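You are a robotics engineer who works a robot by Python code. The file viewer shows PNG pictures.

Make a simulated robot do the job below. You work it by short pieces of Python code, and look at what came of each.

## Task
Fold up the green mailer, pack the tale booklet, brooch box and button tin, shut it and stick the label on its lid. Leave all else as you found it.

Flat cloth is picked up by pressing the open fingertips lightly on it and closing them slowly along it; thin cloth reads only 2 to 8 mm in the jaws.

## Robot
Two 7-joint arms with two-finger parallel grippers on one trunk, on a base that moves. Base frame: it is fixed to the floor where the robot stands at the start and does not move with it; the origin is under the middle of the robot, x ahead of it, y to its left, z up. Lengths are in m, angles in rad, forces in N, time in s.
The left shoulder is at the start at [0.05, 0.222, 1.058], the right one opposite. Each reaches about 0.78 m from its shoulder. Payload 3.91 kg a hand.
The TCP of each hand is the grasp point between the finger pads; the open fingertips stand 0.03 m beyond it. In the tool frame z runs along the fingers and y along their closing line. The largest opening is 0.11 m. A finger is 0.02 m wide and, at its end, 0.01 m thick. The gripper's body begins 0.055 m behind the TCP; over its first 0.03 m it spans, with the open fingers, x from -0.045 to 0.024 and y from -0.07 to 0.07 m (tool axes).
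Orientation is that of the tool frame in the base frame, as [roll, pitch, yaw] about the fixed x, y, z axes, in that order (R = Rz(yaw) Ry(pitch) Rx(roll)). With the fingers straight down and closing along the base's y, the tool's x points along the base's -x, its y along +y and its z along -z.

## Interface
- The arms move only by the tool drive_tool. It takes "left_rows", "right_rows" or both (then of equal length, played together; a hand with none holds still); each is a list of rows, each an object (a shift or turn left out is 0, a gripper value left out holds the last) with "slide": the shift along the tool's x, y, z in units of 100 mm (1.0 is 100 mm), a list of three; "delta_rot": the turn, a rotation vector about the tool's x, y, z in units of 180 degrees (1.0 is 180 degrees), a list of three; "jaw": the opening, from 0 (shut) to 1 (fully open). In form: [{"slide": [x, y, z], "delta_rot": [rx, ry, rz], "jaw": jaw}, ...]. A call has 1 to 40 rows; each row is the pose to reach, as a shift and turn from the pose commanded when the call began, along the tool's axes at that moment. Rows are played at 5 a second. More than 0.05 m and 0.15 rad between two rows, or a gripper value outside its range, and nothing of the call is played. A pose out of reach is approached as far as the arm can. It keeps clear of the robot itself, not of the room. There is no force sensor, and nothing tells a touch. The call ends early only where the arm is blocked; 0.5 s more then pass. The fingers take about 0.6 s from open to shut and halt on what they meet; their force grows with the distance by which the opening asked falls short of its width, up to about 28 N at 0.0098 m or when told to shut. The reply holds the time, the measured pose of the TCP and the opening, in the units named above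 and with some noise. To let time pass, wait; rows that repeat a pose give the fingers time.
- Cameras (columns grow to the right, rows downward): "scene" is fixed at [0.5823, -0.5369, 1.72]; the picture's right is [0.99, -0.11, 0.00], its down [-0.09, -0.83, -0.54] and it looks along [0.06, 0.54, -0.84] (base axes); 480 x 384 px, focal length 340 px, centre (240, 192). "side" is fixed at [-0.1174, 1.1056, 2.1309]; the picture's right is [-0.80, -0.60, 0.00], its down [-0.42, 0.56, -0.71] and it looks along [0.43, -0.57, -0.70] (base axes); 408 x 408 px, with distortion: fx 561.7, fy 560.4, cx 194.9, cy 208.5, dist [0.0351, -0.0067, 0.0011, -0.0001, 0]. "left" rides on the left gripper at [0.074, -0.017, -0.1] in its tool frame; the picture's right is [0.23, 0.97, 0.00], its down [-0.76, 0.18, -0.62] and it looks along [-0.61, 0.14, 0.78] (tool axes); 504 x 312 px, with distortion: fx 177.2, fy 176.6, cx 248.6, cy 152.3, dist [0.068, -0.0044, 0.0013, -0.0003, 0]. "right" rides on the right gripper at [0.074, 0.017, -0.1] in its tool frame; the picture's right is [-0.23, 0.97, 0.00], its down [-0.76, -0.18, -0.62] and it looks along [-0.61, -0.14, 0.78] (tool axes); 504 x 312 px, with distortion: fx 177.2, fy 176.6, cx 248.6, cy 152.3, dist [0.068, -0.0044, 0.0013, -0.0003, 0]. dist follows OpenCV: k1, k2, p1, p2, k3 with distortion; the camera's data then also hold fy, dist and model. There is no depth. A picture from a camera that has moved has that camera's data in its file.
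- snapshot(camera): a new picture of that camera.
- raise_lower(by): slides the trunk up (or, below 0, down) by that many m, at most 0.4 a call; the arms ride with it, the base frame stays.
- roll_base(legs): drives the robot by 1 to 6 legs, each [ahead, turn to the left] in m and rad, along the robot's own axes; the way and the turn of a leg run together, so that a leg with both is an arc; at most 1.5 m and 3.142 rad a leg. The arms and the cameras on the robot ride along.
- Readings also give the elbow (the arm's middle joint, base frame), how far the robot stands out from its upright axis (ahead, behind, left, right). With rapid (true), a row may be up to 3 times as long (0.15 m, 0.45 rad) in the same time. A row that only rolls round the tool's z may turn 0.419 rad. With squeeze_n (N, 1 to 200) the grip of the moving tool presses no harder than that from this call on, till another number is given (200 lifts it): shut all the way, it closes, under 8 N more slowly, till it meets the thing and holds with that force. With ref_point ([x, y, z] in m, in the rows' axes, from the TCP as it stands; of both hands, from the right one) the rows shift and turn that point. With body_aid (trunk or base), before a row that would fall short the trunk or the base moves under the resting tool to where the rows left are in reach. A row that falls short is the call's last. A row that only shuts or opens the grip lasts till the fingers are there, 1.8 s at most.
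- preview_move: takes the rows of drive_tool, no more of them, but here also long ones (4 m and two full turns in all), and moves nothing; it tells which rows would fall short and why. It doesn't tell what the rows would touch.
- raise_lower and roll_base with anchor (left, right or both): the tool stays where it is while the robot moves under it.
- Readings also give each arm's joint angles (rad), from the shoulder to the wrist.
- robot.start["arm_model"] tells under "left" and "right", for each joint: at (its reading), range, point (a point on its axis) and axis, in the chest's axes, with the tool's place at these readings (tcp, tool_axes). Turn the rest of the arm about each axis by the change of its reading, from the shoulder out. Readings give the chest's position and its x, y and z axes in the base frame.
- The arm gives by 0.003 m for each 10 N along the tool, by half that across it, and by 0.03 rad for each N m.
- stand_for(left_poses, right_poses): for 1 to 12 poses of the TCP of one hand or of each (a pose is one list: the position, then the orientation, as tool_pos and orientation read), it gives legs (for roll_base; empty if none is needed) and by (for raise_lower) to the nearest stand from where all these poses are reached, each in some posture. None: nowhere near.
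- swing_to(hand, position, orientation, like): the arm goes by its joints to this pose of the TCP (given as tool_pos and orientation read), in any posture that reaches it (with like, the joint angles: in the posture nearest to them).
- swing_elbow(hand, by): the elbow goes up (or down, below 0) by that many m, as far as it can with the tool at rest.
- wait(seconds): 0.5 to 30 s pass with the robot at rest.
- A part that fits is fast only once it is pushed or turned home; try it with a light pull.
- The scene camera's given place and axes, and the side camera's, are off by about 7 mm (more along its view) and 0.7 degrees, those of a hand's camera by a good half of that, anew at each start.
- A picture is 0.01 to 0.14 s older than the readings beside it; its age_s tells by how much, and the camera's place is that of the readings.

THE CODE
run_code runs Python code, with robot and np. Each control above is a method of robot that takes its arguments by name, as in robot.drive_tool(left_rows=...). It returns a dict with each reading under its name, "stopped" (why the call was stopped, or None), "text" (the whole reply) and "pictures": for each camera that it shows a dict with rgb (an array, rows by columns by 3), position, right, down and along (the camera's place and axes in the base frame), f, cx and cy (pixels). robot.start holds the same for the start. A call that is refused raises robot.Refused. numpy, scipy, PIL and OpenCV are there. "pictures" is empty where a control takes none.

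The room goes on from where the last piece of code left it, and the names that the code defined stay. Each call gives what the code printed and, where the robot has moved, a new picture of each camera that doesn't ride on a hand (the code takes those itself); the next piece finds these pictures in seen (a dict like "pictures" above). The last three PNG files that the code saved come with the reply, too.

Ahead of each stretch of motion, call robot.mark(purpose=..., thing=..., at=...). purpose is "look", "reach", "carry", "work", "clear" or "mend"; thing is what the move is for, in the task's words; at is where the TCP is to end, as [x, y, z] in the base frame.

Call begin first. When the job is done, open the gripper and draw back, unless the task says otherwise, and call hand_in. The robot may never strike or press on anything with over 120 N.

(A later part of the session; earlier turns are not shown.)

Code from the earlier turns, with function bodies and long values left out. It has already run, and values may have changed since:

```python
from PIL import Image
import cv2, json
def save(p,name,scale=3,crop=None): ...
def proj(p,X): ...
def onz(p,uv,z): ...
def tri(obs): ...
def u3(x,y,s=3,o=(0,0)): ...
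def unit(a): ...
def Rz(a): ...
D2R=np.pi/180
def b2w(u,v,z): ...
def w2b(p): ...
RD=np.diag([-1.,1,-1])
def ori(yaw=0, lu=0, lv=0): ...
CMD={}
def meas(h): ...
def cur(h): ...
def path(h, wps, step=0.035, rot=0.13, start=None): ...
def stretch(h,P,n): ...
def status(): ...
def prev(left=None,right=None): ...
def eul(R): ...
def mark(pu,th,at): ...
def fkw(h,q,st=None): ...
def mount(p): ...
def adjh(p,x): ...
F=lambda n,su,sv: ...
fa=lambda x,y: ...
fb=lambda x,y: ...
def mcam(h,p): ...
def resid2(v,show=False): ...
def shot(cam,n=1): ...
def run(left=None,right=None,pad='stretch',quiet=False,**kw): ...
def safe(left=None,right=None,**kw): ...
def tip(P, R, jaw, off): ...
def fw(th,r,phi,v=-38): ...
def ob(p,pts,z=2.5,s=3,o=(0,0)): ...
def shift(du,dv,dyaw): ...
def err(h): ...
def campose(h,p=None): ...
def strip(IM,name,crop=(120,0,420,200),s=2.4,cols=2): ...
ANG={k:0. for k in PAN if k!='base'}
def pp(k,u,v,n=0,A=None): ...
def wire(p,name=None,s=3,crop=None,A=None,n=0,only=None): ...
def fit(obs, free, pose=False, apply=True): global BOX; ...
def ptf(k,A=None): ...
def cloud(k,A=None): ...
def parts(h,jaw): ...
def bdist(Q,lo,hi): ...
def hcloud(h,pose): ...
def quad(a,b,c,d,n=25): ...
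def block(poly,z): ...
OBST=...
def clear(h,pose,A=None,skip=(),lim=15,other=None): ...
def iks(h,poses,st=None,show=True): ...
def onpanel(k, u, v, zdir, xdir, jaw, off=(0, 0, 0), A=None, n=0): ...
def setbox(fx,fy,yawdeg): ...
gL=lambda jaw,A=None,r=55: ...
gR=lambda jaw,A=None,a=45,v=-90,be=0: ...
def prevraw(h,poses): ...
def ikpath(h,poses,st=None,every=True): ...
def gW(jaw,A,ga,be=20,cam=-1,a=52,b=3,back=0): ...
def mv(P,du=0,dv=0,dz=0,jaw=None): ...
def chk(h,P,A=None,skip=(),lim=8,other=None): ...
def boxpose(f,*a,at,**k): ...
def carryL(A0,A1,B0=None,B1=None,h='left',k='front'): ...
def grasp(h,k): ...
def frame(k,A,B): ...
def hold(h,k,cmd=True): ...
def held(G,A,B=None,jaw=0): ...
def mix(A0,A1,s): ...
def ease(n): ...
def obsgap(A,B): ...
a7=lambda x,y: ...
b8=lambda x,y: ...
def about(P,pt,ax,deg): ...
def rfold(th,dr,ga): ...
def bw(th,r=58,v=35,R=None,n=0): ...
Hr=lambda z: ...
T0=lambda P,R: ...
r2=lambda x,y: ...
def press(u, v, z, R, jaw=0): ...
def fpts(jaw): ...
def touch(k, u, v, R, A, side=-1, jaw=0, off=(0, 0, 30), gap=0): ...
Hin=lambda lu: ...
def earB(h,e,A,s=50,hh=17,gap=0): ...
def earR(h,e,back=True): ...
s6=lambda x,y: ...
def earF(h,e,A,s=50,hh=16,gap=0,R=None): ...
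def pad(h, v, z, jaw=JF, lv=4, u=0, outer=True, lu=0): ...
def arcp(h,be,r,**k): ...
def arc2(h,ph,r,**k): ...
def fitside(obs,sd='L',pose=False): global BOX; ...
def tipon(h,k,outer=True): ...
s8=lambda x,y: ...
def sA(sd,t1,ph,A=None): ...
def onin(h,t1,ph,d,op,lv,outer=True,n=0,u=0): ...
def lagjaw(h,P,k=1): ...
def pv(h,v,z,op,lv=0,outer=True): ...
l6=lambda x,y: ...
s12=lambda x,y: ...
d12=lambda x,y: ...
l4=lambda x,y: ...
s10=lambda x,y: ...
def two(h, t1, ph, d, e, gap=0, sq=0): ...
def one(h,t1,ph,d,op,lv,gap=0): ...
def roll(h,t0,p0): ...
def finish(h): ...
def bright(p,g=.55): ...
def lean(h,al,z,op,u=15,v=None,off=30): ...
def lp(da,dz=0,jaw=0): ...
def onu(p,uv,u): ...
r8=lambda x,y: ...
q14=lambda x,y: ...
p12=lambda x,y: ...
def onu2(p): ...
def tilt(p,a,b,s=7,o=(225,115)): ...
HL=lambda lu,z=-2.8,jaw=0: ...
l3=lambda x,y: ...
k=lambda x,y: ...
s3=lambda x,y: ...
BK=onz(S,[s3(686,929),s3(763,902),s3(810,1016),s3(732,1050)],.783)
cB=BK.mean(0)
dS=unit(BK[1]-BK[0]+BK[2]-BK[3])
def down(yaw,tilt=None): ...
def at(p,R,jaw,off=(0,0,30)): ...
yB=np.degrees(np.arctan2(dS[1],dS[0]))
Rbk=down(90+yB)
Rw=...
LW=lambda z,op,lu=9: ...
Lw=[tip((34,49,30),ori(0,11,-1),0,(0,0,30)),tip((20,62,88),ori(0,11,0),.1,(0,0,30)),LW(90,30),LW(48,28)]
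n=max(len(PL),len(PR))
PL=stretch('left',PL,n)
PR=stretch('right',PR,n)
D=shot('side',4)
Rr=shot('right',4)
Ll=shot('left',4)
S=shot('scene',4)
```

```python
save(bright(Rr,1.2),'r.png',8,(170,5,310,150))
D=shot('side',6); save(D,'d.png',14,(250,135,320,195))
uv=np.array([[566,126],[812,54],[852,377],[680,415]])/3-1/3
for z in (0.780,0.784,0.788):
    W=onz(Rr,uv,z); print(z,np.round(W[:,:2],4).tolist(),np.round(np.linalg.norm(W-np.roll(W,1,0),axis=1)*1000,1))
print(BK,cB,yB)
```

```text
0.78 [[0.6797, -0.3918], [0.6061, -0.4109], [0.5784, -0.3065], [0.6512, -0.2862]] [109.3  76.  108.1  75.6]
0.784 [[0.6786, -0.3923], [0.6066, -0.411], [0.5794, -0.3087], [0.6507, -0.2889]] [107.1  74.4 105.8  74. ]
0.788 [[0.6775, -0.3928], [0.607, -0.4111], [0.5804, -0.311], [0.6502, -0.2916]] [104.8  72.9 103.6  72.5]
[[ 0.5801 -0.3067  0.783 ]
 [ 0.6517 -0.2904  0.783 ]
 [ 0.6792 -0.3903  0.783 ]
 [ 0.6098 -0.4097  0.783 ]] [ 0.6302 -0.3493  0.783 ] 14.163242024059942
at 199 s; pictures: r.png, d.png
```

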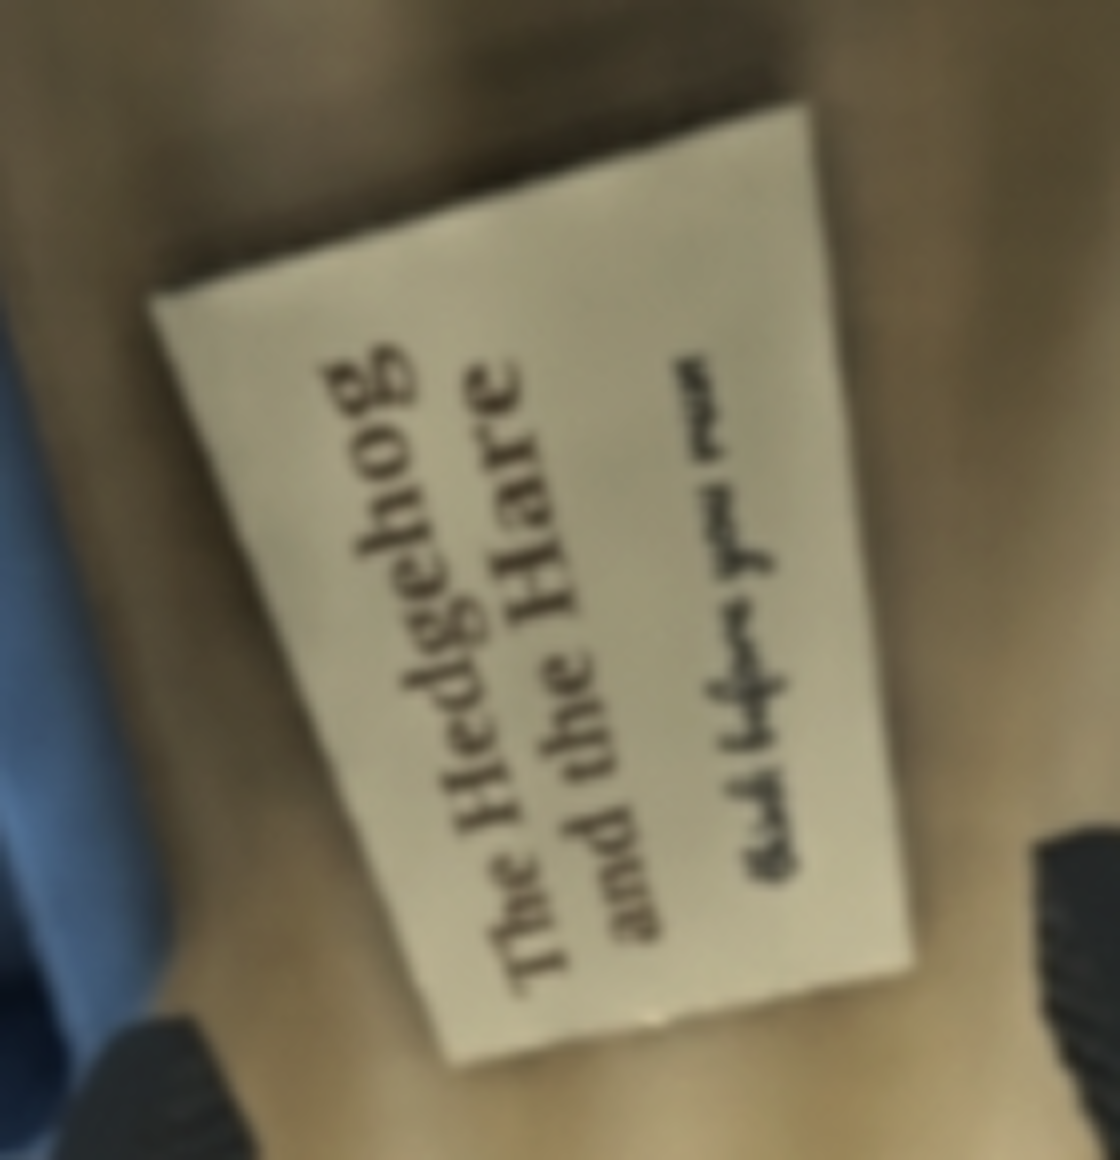

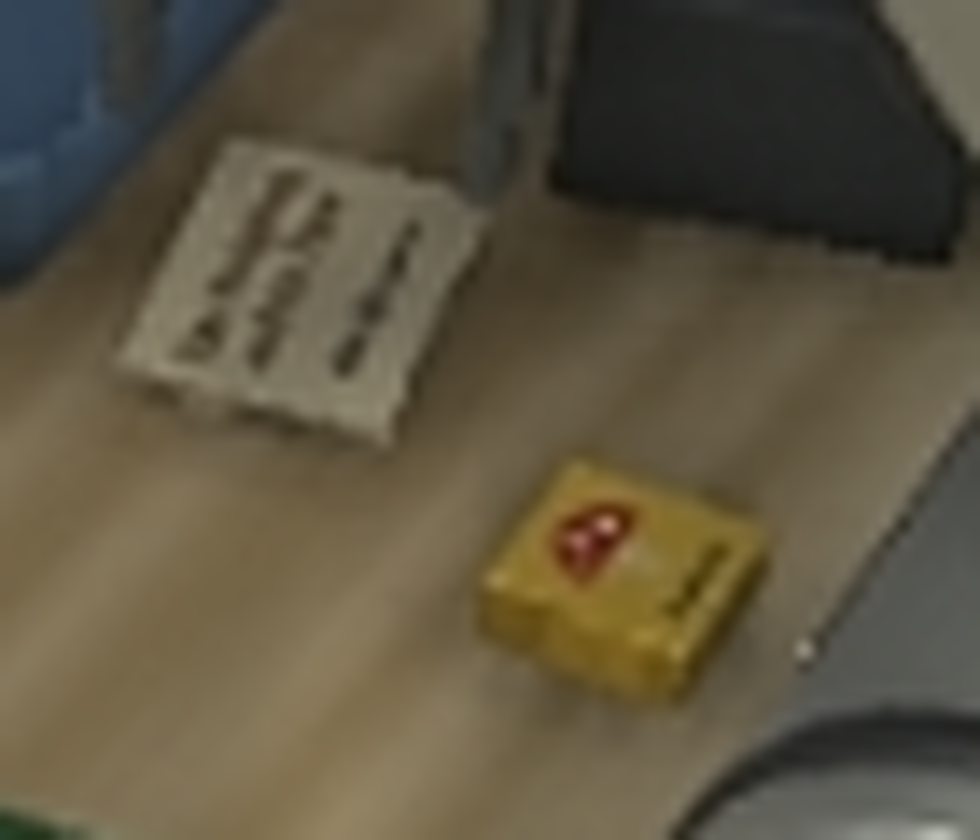

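```python
W=onz(Rr,uv,0.785); cB=W.mean(0); yB=15.0; Rbk=down(90+yB)
im=cv2.resize(Rr['rgb'],None,fx=3,fy=3,interpolation=cv2.INTER_CUBIC)
for k in('blue','brooch','holder'):
    Q=OBST[k]; Q=Q[((Q-Rr['position'])@Rr['along'])>0.03]
    for q in proj(Rr,Q): 
        if abs(q).max()<2000: cv2.circle(im,(int(q[0]*3+1),int(q[1]*3+1)),1,(255,0,0),-1)
Image.fromarray(im).save('r.png')
print(onz(Rr,np.array([[390,0],[460,190],[530,390]])/3,0.828), onz(Rr,np.array([[470,0],[520,170],[570,350]])/3,0.78))
ev=np.array([-np.sin(yB*D2R),np.cos(yB*D2R),0])
for s in (0,.005,.01):
  for op in (84,88):
    G=at(np.r_[cB[:2],.7808]+ev*s,Rbk,op/110); print(s,op,clear('right',G,skip=('booklet',),lim=25))
```

```text
[[ 0.697  -0.4171  0.828 ]
 [ 0.6949 -0.3834  0.828 ]
 [ 0.6916 -0.3266  0.828 ]] [[ 0.699  -0.4184  0.78  ]
 [ 0.6964 -0.3791  0.78  ]
 [ 0.6928 -0.3162  0.78  ]]
0 84 ['f-/blue 10', 'g-/blue 4', 'table 1']
0 88 ['f-/blue 8', 'g-/blue 2', 'table 1']
0.005 84 ['f-/blue 10', 'g-/blue 4', 'table 1']
0.005 88 ['f-/blue 8', 'g-/blue 2', 'table 1']
0.01 84 ['f-/blue 11', 'g-/blue 6', 'table 1']
0.01 88 ['f-/blue 10', 'g-/blue 5', 'table 1']
at 199 s; pictures: r.png
```

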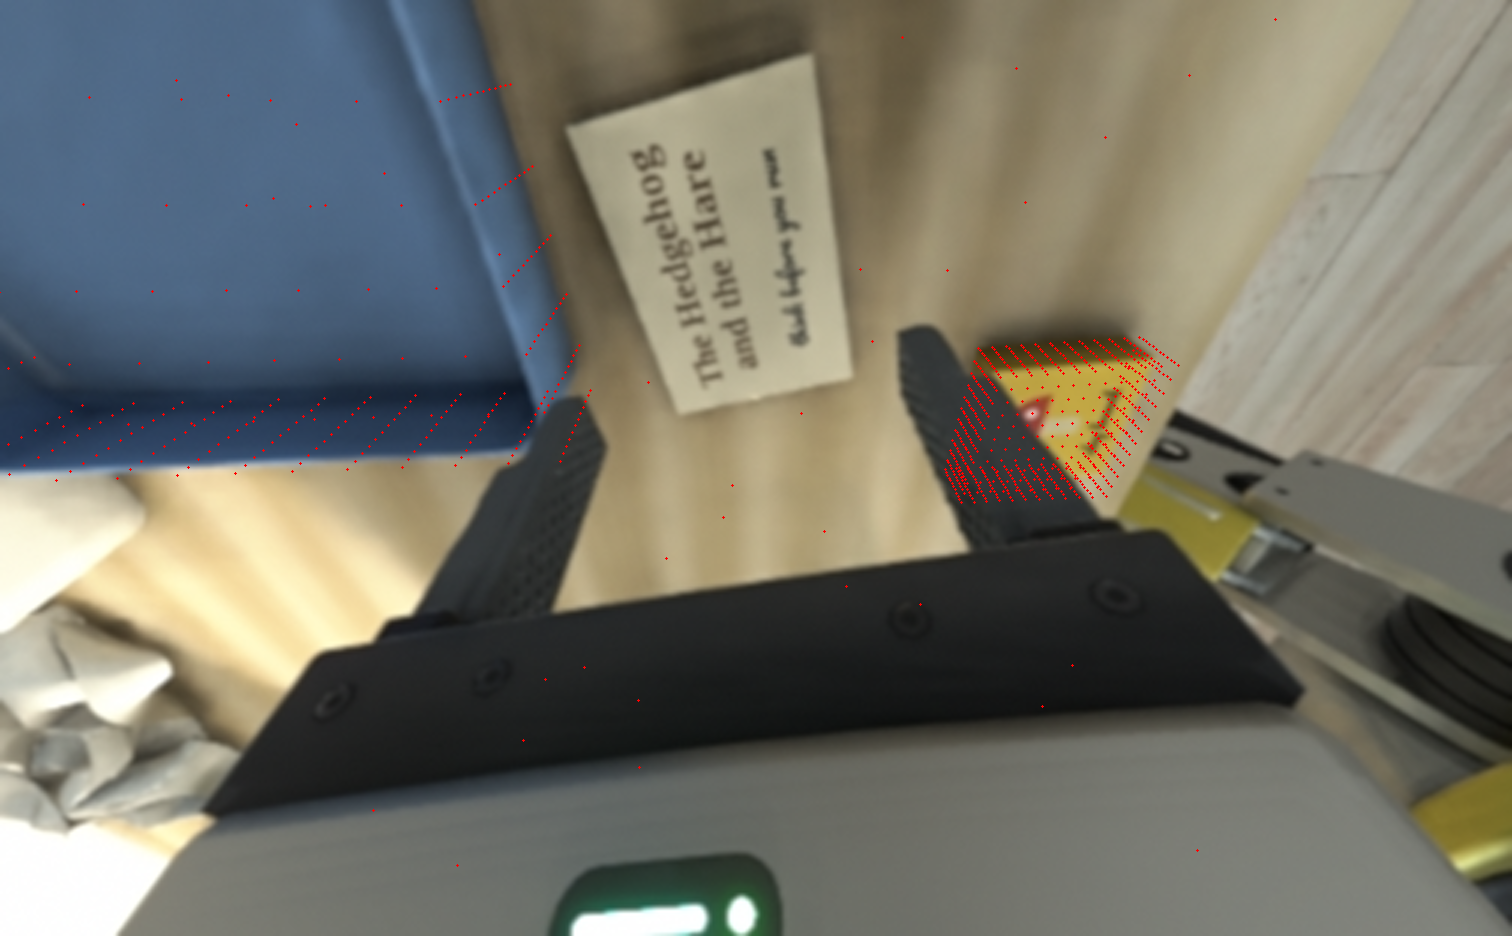

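```python
e=meas('right')[0]-CMD['right'][0]; print(e)
G=at(np.r_[cB[:2],.7812]+ev*.004,Rbk,86/110); G=(G[0]-e*np.array([.7,.7,0]),G[1],G[2])
P=path('right',[(G[0]+[0,0,.03],Rbk,G[2],.025),(G[0]+[0,0,.008],Rbk,G[2],.015),(G[0],Rbk,G[2],.008)])
mark('reach','tale booklet',G[0]); safe(None,P)
print(meas('right')[0]-G[0], meas('right')[0][2]-.03-.7798)
Rr=shot('right',4); save(bright(Rr,1.2),'r.png',3)
```

```text
[-0.001  -0.0021 -0.0008]
left box [  0.3 112.3  77.4] err [-0.  -0.2 -0.2] rot [ 0.3 -0.1  0.5] w 0.0282 q [ 1.1   0.66 -1.4   2.11  1.03 -1.64  1.42]
right box [  17.9 -396.4   30.1] err [-0.6 -0.3 -1.3] rot [-0.   0.3 -0.1] w 0.0855 q [ 0.94  1.26 -1.26  1.72  1.34 -1.31 -1.28]
t 200.2 base [0.1923, 0.0076, 0.097] chest [0.1918, 0.009, 1.138]
[-0.0006 -0.0004 -0.0013] 9.999999999987796e-05
at 200 s; pictures: scene, side, r.png
```

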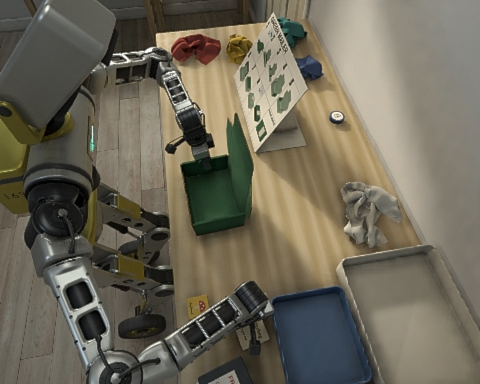

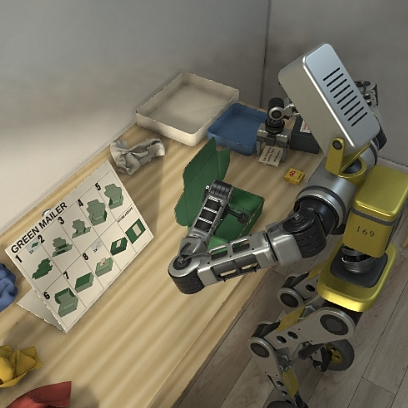

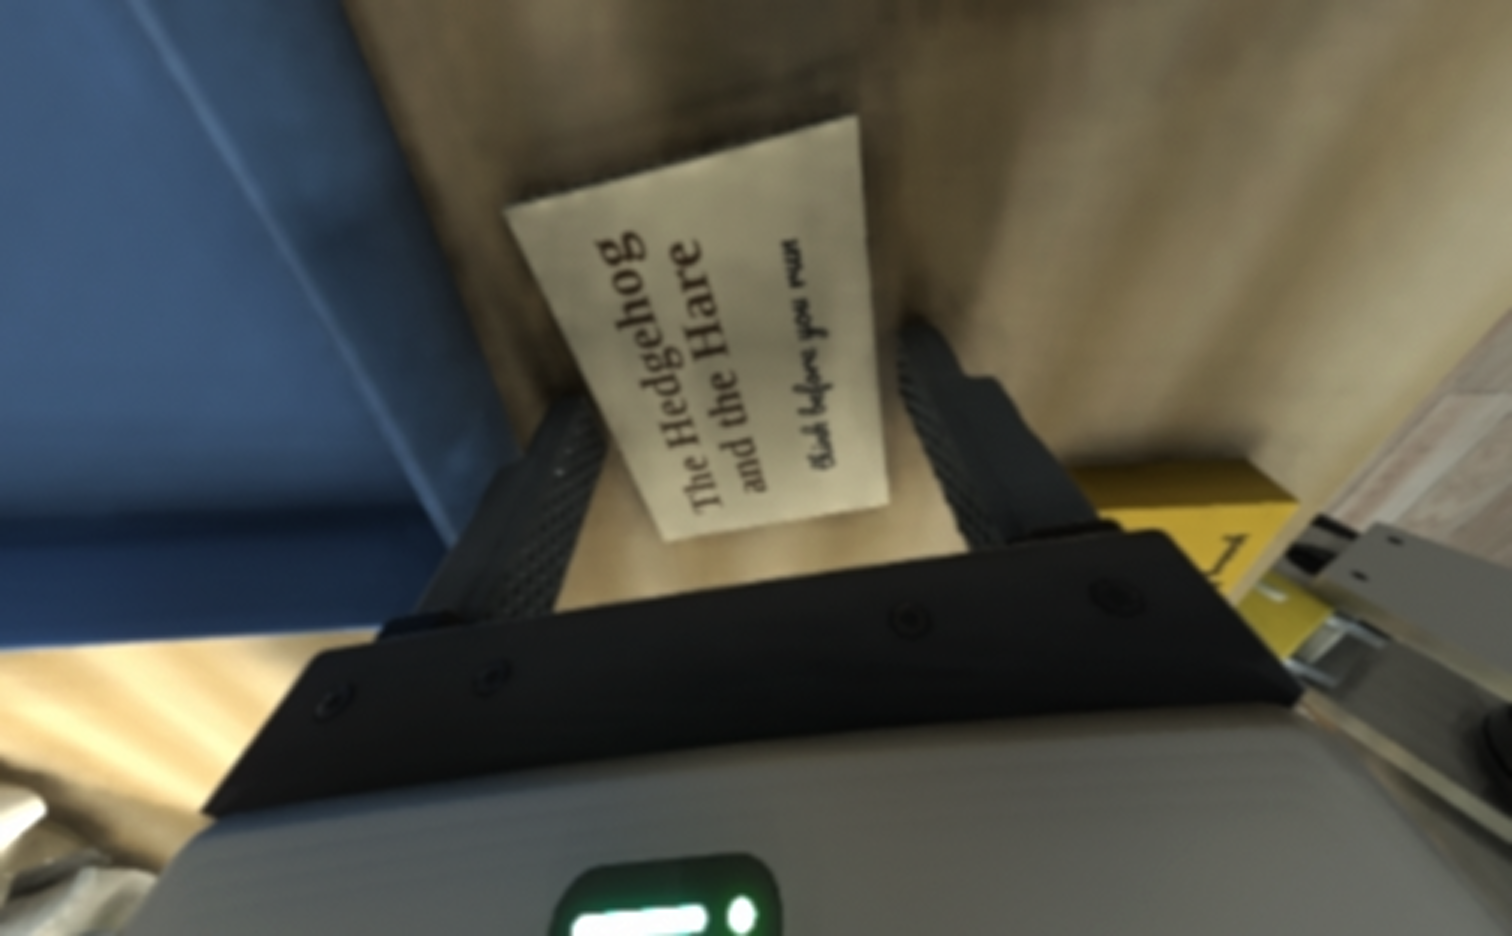

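```python
uv2=np.array([[503,210],[857,115],[890,503],[665,542]])/3-1/3
for z in (0.782,0.785,0.788):
    W=onz(Rr,uv2,z); print(z,np.round(W.mean(0),4),np.round(np.linalg.norm(W-np.roll(W,1,0),axis=1)*1000,1))
c=cur('right'); safe(None,[(c[0],c[1],0.0)],squeeze_n=14)
Rr=shot('right',2); save(bright(Rr,1.2),'r.png',3)
RP=ori(90)
def plc(u,v,z,j=0): return tip((u,v,z),RP,j,(0,0,30))
c=cur('right')
PR=path('right',[(c[0]+[-.001,0,.012],c[1],0,.012),(c[0]+[-.006,.005,.06],c[1],0,.028),(b2w(0,-290,140),mix(c[1],RP,.5) if 0 else c[1],0,.04),plc(-4,-170,112)+(.04,),plc(-4,-60,108)+(.04,),plc(-3,-28,92)+(.03,),plc(-1,-24,40)+(.03,),plc(0,-24,12)+(.02,),plc(0,-24,4.5)+(.008,)])
print(len(PR)); chk('right',[(x[0],x[1],74/110) for x in PR],skip=('booklet',),lim=12,other=[cur('left')]); prev(None,PR)
print(ANG)
```

```text
0.782 [ 0.6295 -0.3488  0.782 ] [109.7  77.1 109.3  77.4]
0.785 [ 0.6296 -0.3506  0.785 ] [107.1  75.3 106.7  75.6]
0.788 [ 0.6296 -0.3524  0.788 ] [104.5  73.5 104.1  73.8]
left box [  0.4 112.2  77.4] err [ 0.1 -0.3 -0.2] rot [ 0.3 -0.1  0.5] w 0.0282 q [ 1.1   0.66 -1.4   2.12  1.03 -1.64  1.42]
right box [  17.9 -396.2   29.8] err [-0.6 -0.1 -1.6] rot [-0.1 -0.  -0. ] w 0.0732 q [ 0.94  1.26 -1.26  1.72  1.34 -1.31 -1.28]
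t 201.4 base [0.1924, 0.0076, 0.097] chest [0.192, 0.0089, 1.138]
17
right 0 ['g-/blue 9']
right 15 ['f+/base 11', 'f-/base 11', 'body/lid 12']
right 16 ['f+/base 3', 'f-/base 3', 'body/lid 11', 'table 4']
every row is in reach
{'front': 87, 'back': 87, 'lid': -2, 'tuck': np.float64(0.28098795475037425), 'eFL': 90, 'eBL': 90, 'sideL': 89, 'stripL': 90.0, 'inL': 90.0, 'wL': np.float64(2.4512805435698017), 'eFR': 90, 'eBR': 90, 'sideR': 89, 'stripR': 90.0, 'inR': 90.0, 'wR': np.float64(9.787255165679227), 'pitch': 0, 'lift': 0, 'roll': 0}
at 201 s; pictures: scene, side, r.png
```

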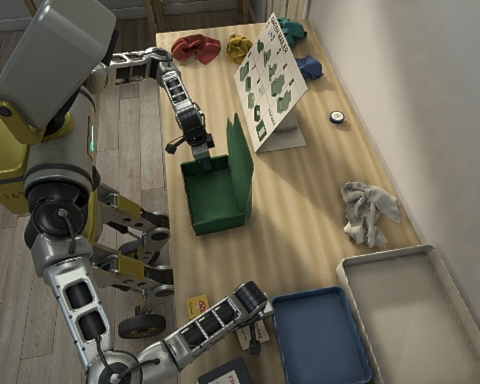

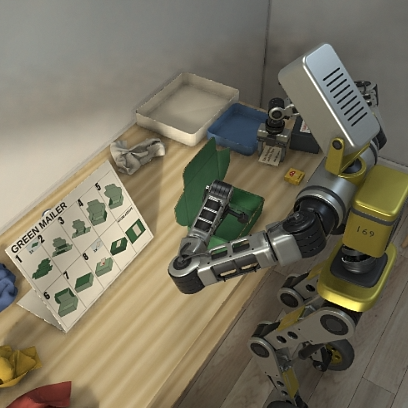

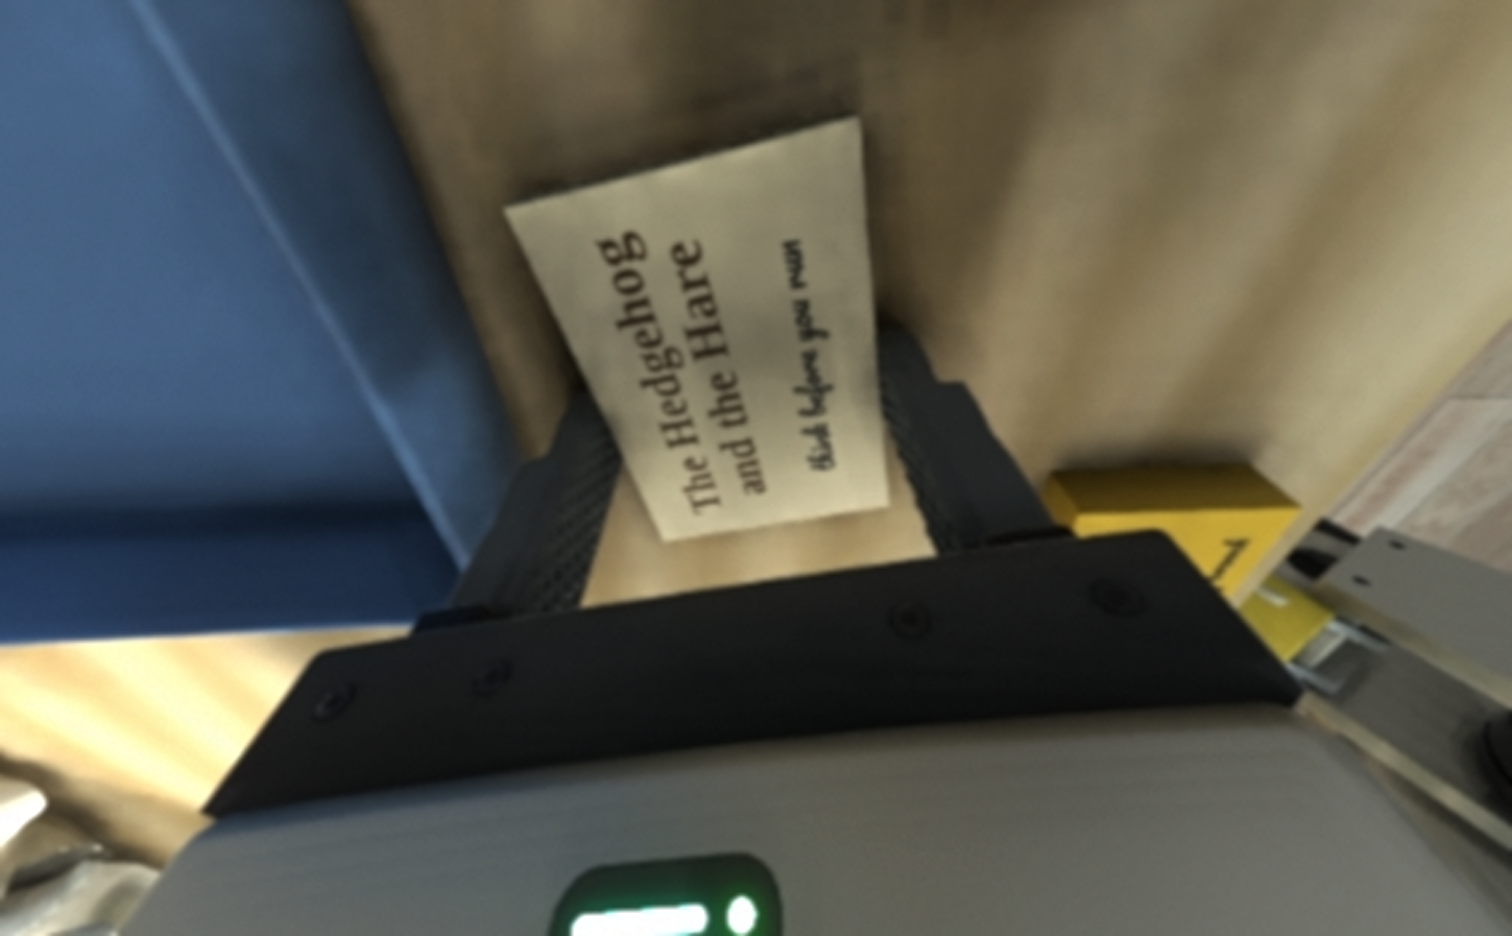

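```python
c=cur('right')
PR=path('right',[(c[0]+[-.001,0,.012],c[1],0,.012),(c[0]+[-.006,.005,.06],c[1],0,.028),(b2w(0,-290,140),c[1],0,.04),plc(-4,-170,112)+(.04,),plc(-4,-60,108)+(.04,),plc(-3,-28,92)+(.025,)])
mark('carry','tale booklet',plc(0,-24,4.5)[0]); safe(None,PR)
Rr=shot('right',4); S=shot('scene',4); Ll=shot('left',3)
wire(bright(Rr,1.6) if isinstance(bright(Rr,1.6),dict) else Rr,'r.png',3); save(bright(Rr,1.8),'r2.png',3); wire(S,'s.png',8,(160,100,280,250))
```

```text
left box [  0.3 112.1  77.4] err [-0.  -0.4 -0.2] rot [ 0.3 -0.1  0.5] w 0.0282 q [ 1.09  0.66 -1.4   2.11  1.03 -1.63  1.42]
right box [ -5.5 -27.7 121.7] err [-2.5  0.3 -0.3] rot [-0.2  0.3  0. ] w 0.0731 q [ 1.24  0.36 -1.38  1.89  1.3  -1.74 -0.12]
t 204.5 base [0.1924, 0.0076, 0.097] chest [0.1923, 0.0099, 1.1402]
at 204 s; pictures: scene, side, r.png, r2.png, s.png
```

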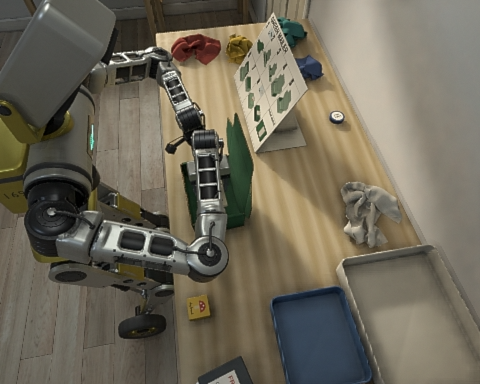

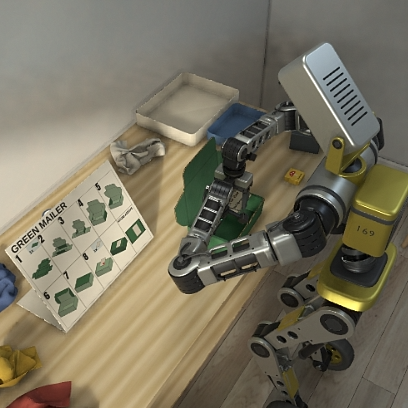

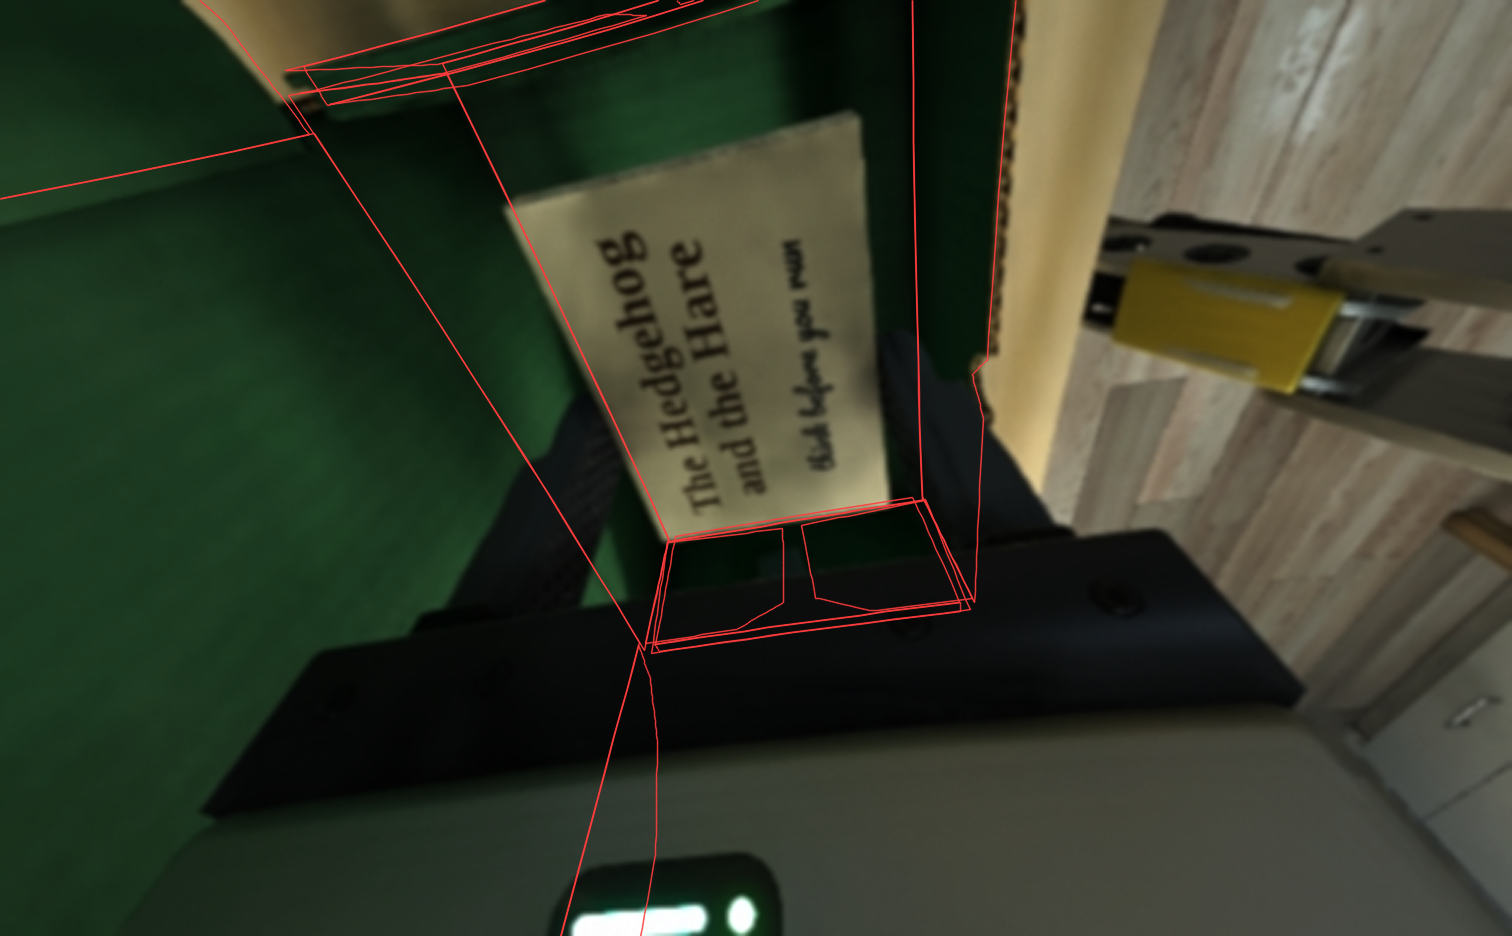

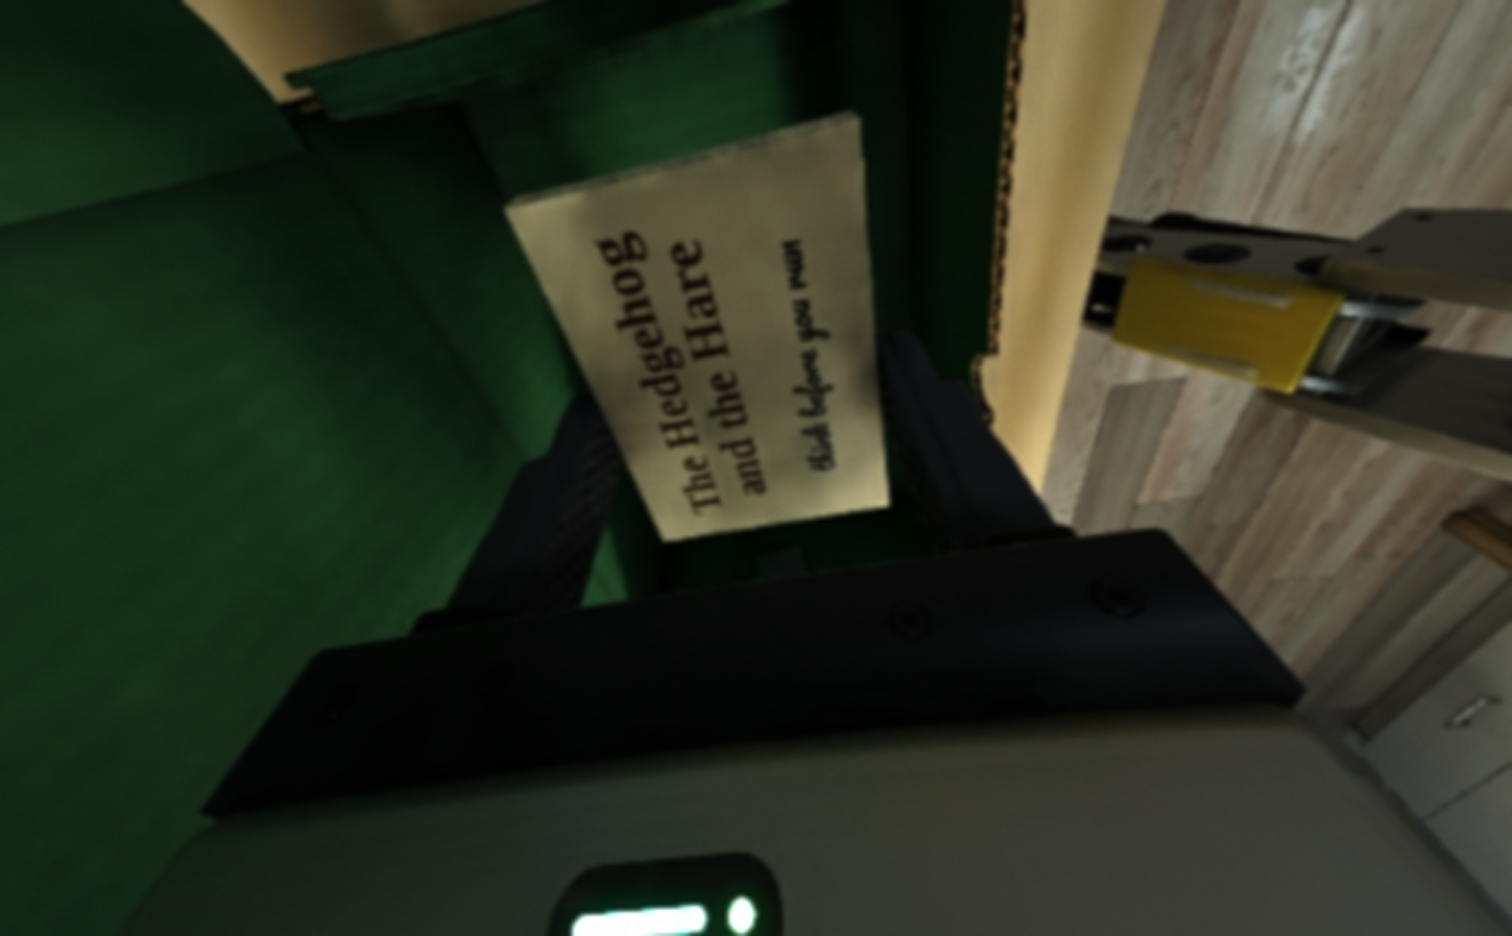

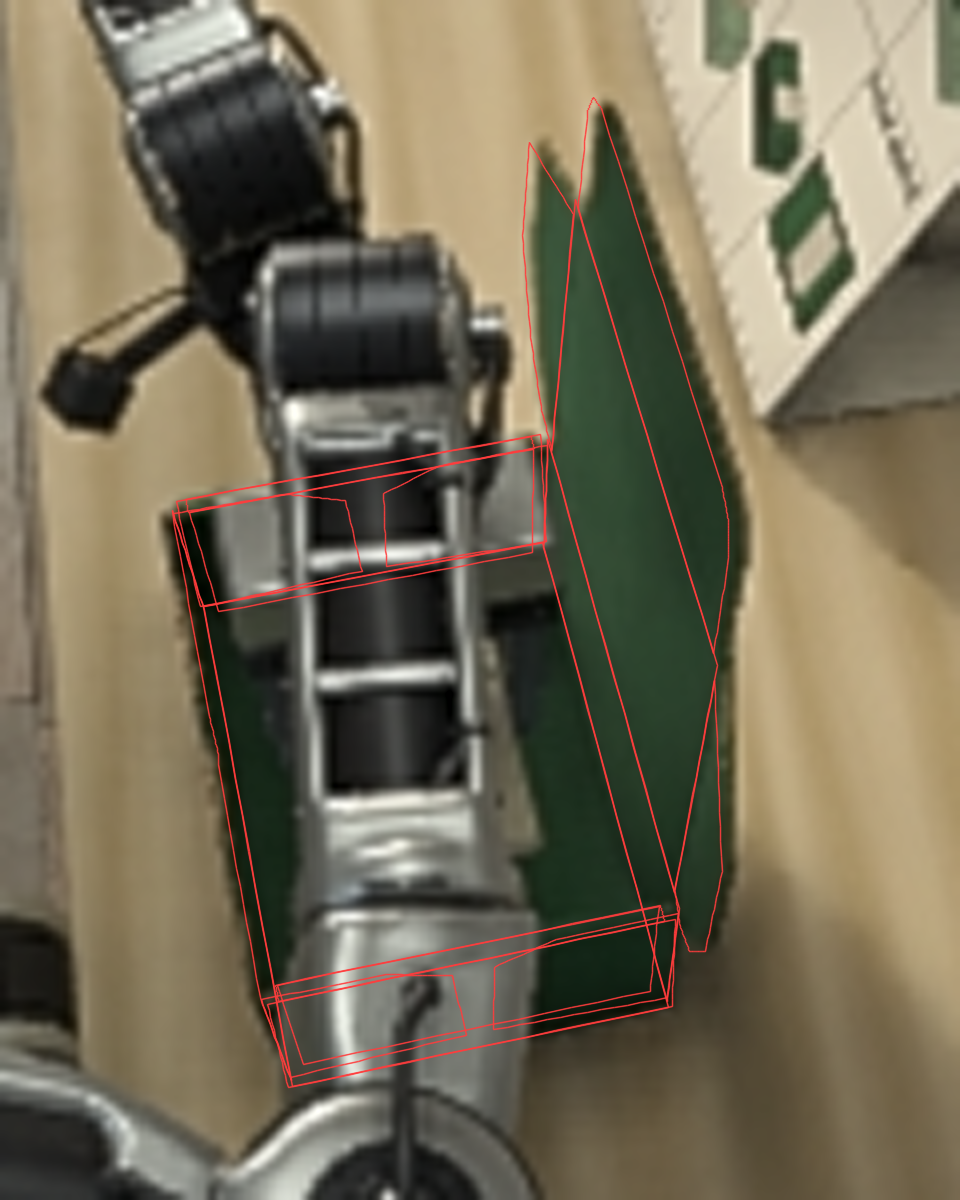

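```python
PR=path('right',[plc(1,-24,45)+(.028,),plc(3,-23,14)+(.018,),plc(3,-23,3.6)+(.007,)])
safe(None,PR)
S=shot('scene',6); D=shot('side',6); Rr=shot('right',3)
save(S,'s.png',20,(175,285,225,330)); save(D,'d.png',20,(272,160,317,195)); save(bright(Rr,1.8),'r.png',3)
```

```text
left box [  0.3 112.2  77.5] err [-0.  -0.3 -0.1] rot [ 0.3 -0.1  0.5] w 0.0282 q [ 1.09  0.66 -1.4   2.11  1.03 -1.63  1.42]
right box [  2.1 -23.3  32.6] err [-0.9 -0.3 -1. ] rot [-0.1  0.1 -0.1] w 0.0731 q [ 1.1   0.34 -1.49  1.76  1.12 -1.57 -0.2 ]
t 205.7 base [0.1923, 0.0076, 0.097] chest [0.1921, 0.0099, 1.1402]
at 206 s; pictures: scene, side, s.png, d.png, r.png
```

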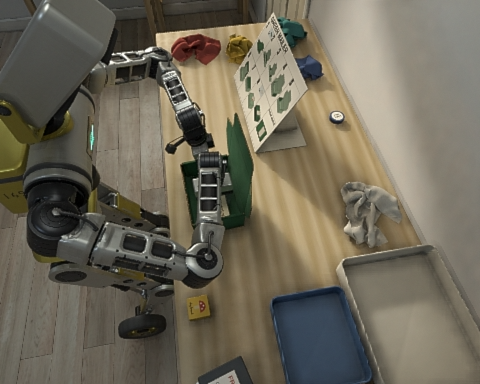

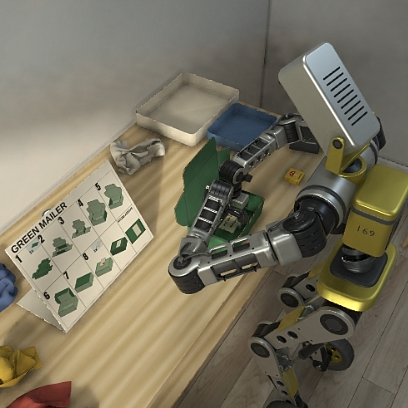

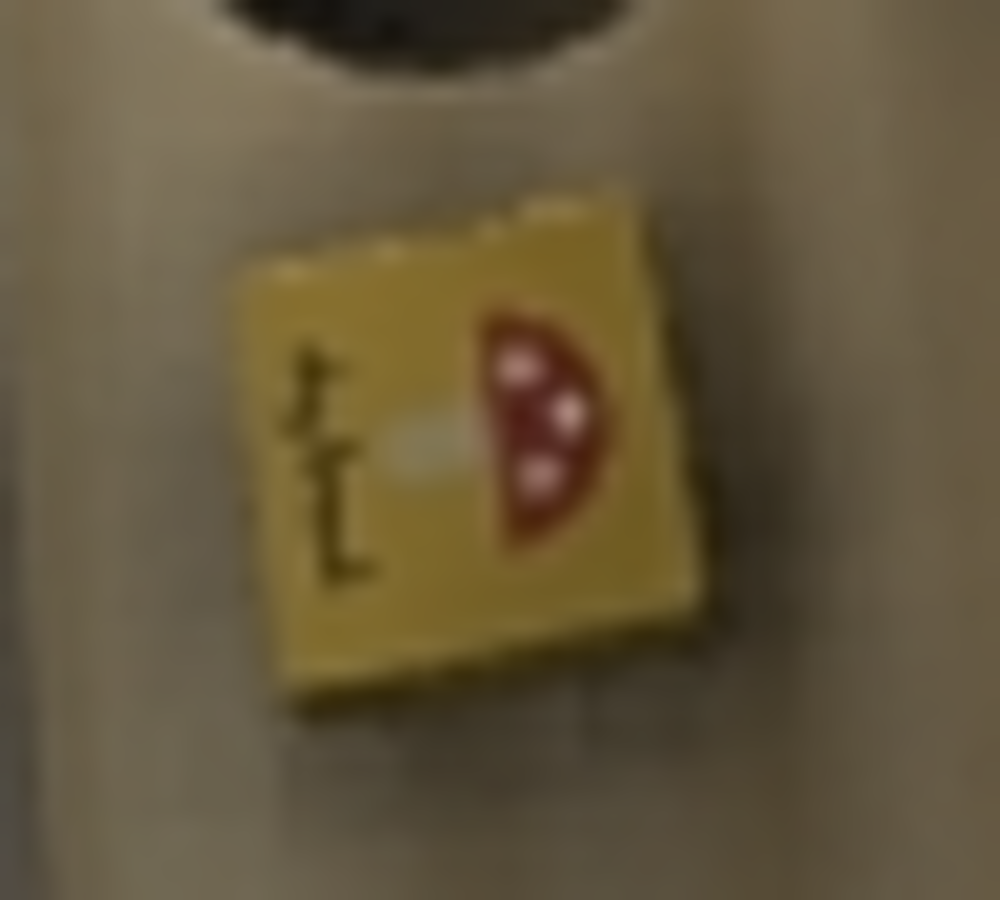

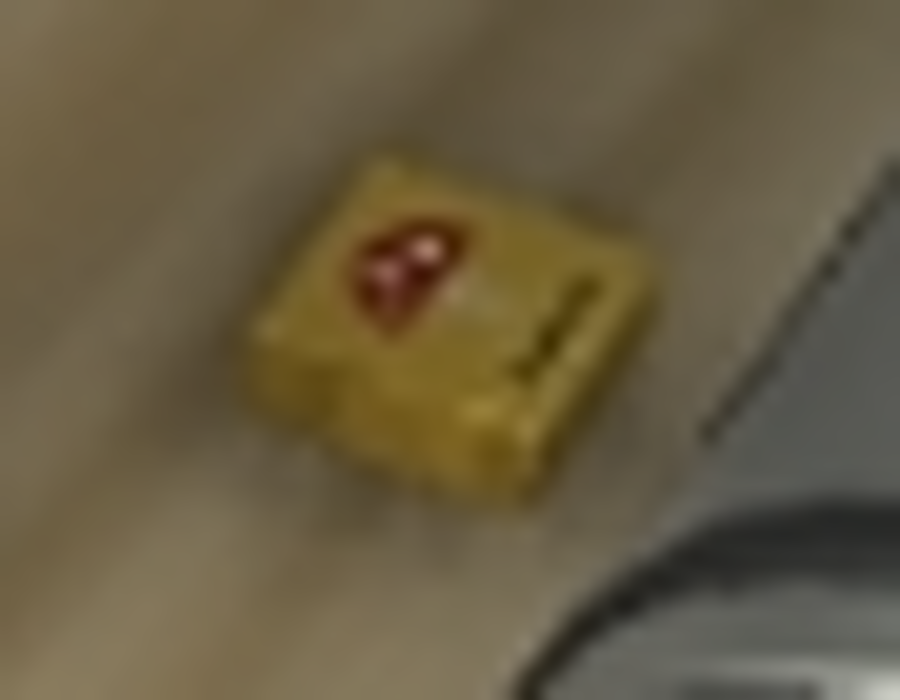

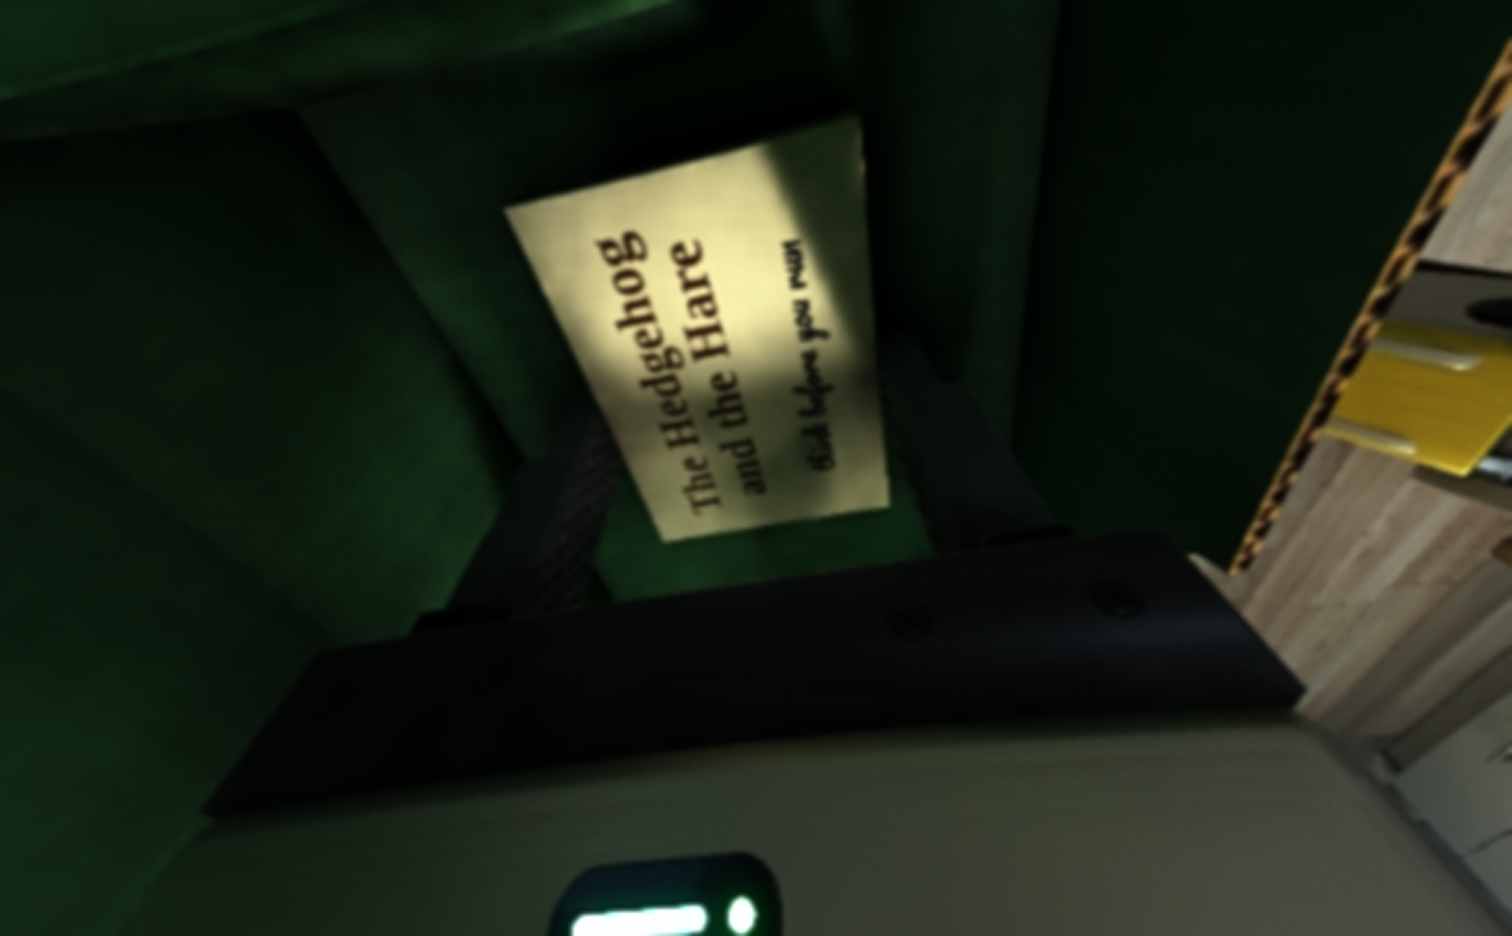

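```python
def U(pts,s,o): return (np.array(pts,float)+.5)/s-.5+np.array(o)
us=U([[230,262],[630,188],[705,612],[280,695]],20,(175,285)); ud=U([[520,440],[245,335],[380,150],[665,255]],20,(272,160))
for a,b in zip(us,ud): print(tri([(S,a),(D,b)]))
for z in(.797,.80,.803):
    W=onz(S,us,z); print(z,np.round(W.mean(0),4),np.round(np.linalg.norm(W-np.roll(W,1,0),axis=1)*1000,1),[round(np.degrees(np.arctan2(*(W[i]-W[i-1])[[1,0]]))%90,1) for i in range(4)])
cBr=onz(S,us,.80).mean(0); yBr=4.0; Rbr=down(90+yBr)
c=cur('right'); j=86/110; j2=76/110
H=at(np.r_[cBr[:2],.7798+.065],Rbr,j2)
PR=path('right',[plc(2,-23,20,j)+(.017,),plc(-3,-30,85,j)+(.035,),plc(-10,-70,108,j)+(.04,),plc(-40,-160,108,j2)+(.045,),(H[0]+[.005,.03,.02],Rbr,j2,.045),H+(.03,)],start=(c[0],c[1],j))
print(len(PR)); chk('right',PR,skip=('booklet',),lim=10,other=[cur('left')]); prev(None,PR)
```

```text
(array([ 0.4714, -0.2674,  0.7994]), [array([ 0.6, -0.3]), array([0.5, 0.1])])
(array([ 0.5248, -0.2632,  0.7985]), [array([ 0.4, -0.2]), array([0.3, 0.1])])
(array([ 0.5311, -0.3199,  0.7991]), [array([ 0.2, -0.1]), array([0.2, 0. ])])
(array([ 0.4758, -0.3245,  0.7998]), [array([ 0.2, -0.1]), array([0.2, 0. ])])
0.797 [ 0.4996 -0.2936  0.797 ] [57.  54.2 56.9 55.8] [np.float64(5.3), np.float64(4.4), np.float64(6.8), np.float64(4.6)]
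0.8 [ 0.4999 -0.2943  0.8   ] [56.8 54.1 56.7 55.6] [np.float64(5.3), np.float64(4.4), np.float64(6.8), np.float64(4.6)]
0.803 [ 0.5002 -0.2951  0.803 ] [56.6 53.9 56.5 55.5] [np.float64(5.3), np.float64(4.4), np.float64(6.8), np.float64(4.6)]
11
every row is in reach
at 206 s; pictures: scene, side
```

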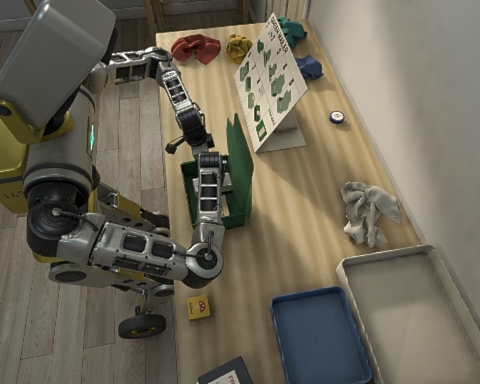

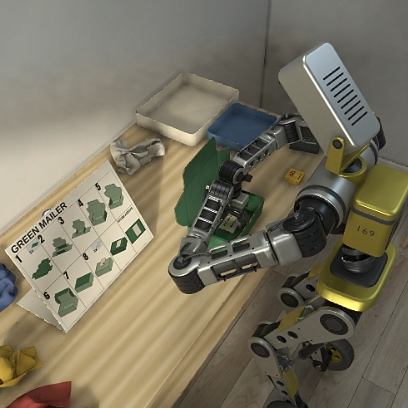

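```python
cBr=np.array([.5003,-.294,.7993]); yBr=5.; Rbr=down(90+yBr)
H=at(np.r_[cBr[:2],.7798+.06],Rbr,j2); G=at(np.r_[cBr[:2]+[.001,.001],.7798+.005],Rbr,j2)
PR=path('right',[plc(2,-23,20,j)+(.017,),plc(-3,-30,85,j)+(.035,),plc(-10,-70,108,j)+(.04,),plc(-40,-160,108,j2)+(.045,),(H[0]+[.005,.035,.025],Rbr,j2,.045),H+(.03,),(G[0]+[0,0,.012],Rbr,j2,.022),G+(.012,)],start=(c[0],c[1],j))
chk('right',PR,skip=('booklet',),lim=6,other=[cur('left')])
mark('clear','tale booklet',c[0]+[0,0,.08]); safe(None,[(c[0],c[1],j)],quiet=True)
mark('reach','brooch box',G[0]); safe(None,PR)
Rr=shot('right',3); S=shot('scene',3); save(bright(Rr,1.2),'r.png',3); save(bright(S,1.4),'s.png',8,(160,100,280,250))
```

```text
right 12 ['f+/brooch 5']
right 13 ['f+/brooch 5', 'table 5']
left box [  0.4 112.2  77.4] err [ 0.1 -0.3 -0.2] rot [ 0.3 -0.1  0.5] w 0.0282 q [ 1.1   0.66 -1.4   2.12  1.03 -1.64  1.42]
right box [-102.4 -330.1   34. ] err [-1.2 -1.7 -1. ] rot [-0.2  0.2  0.1] w 0.076 q [ 0.86  1.49 -1.39  2.26  1.18 -1.21 -0.72]
t 209.5 base [0.1924, 0.0076, 0.097] chest [0.1923, 0.0096, 1.1371]
at 209 s; pictures: scene, side, r.png, s.png
```

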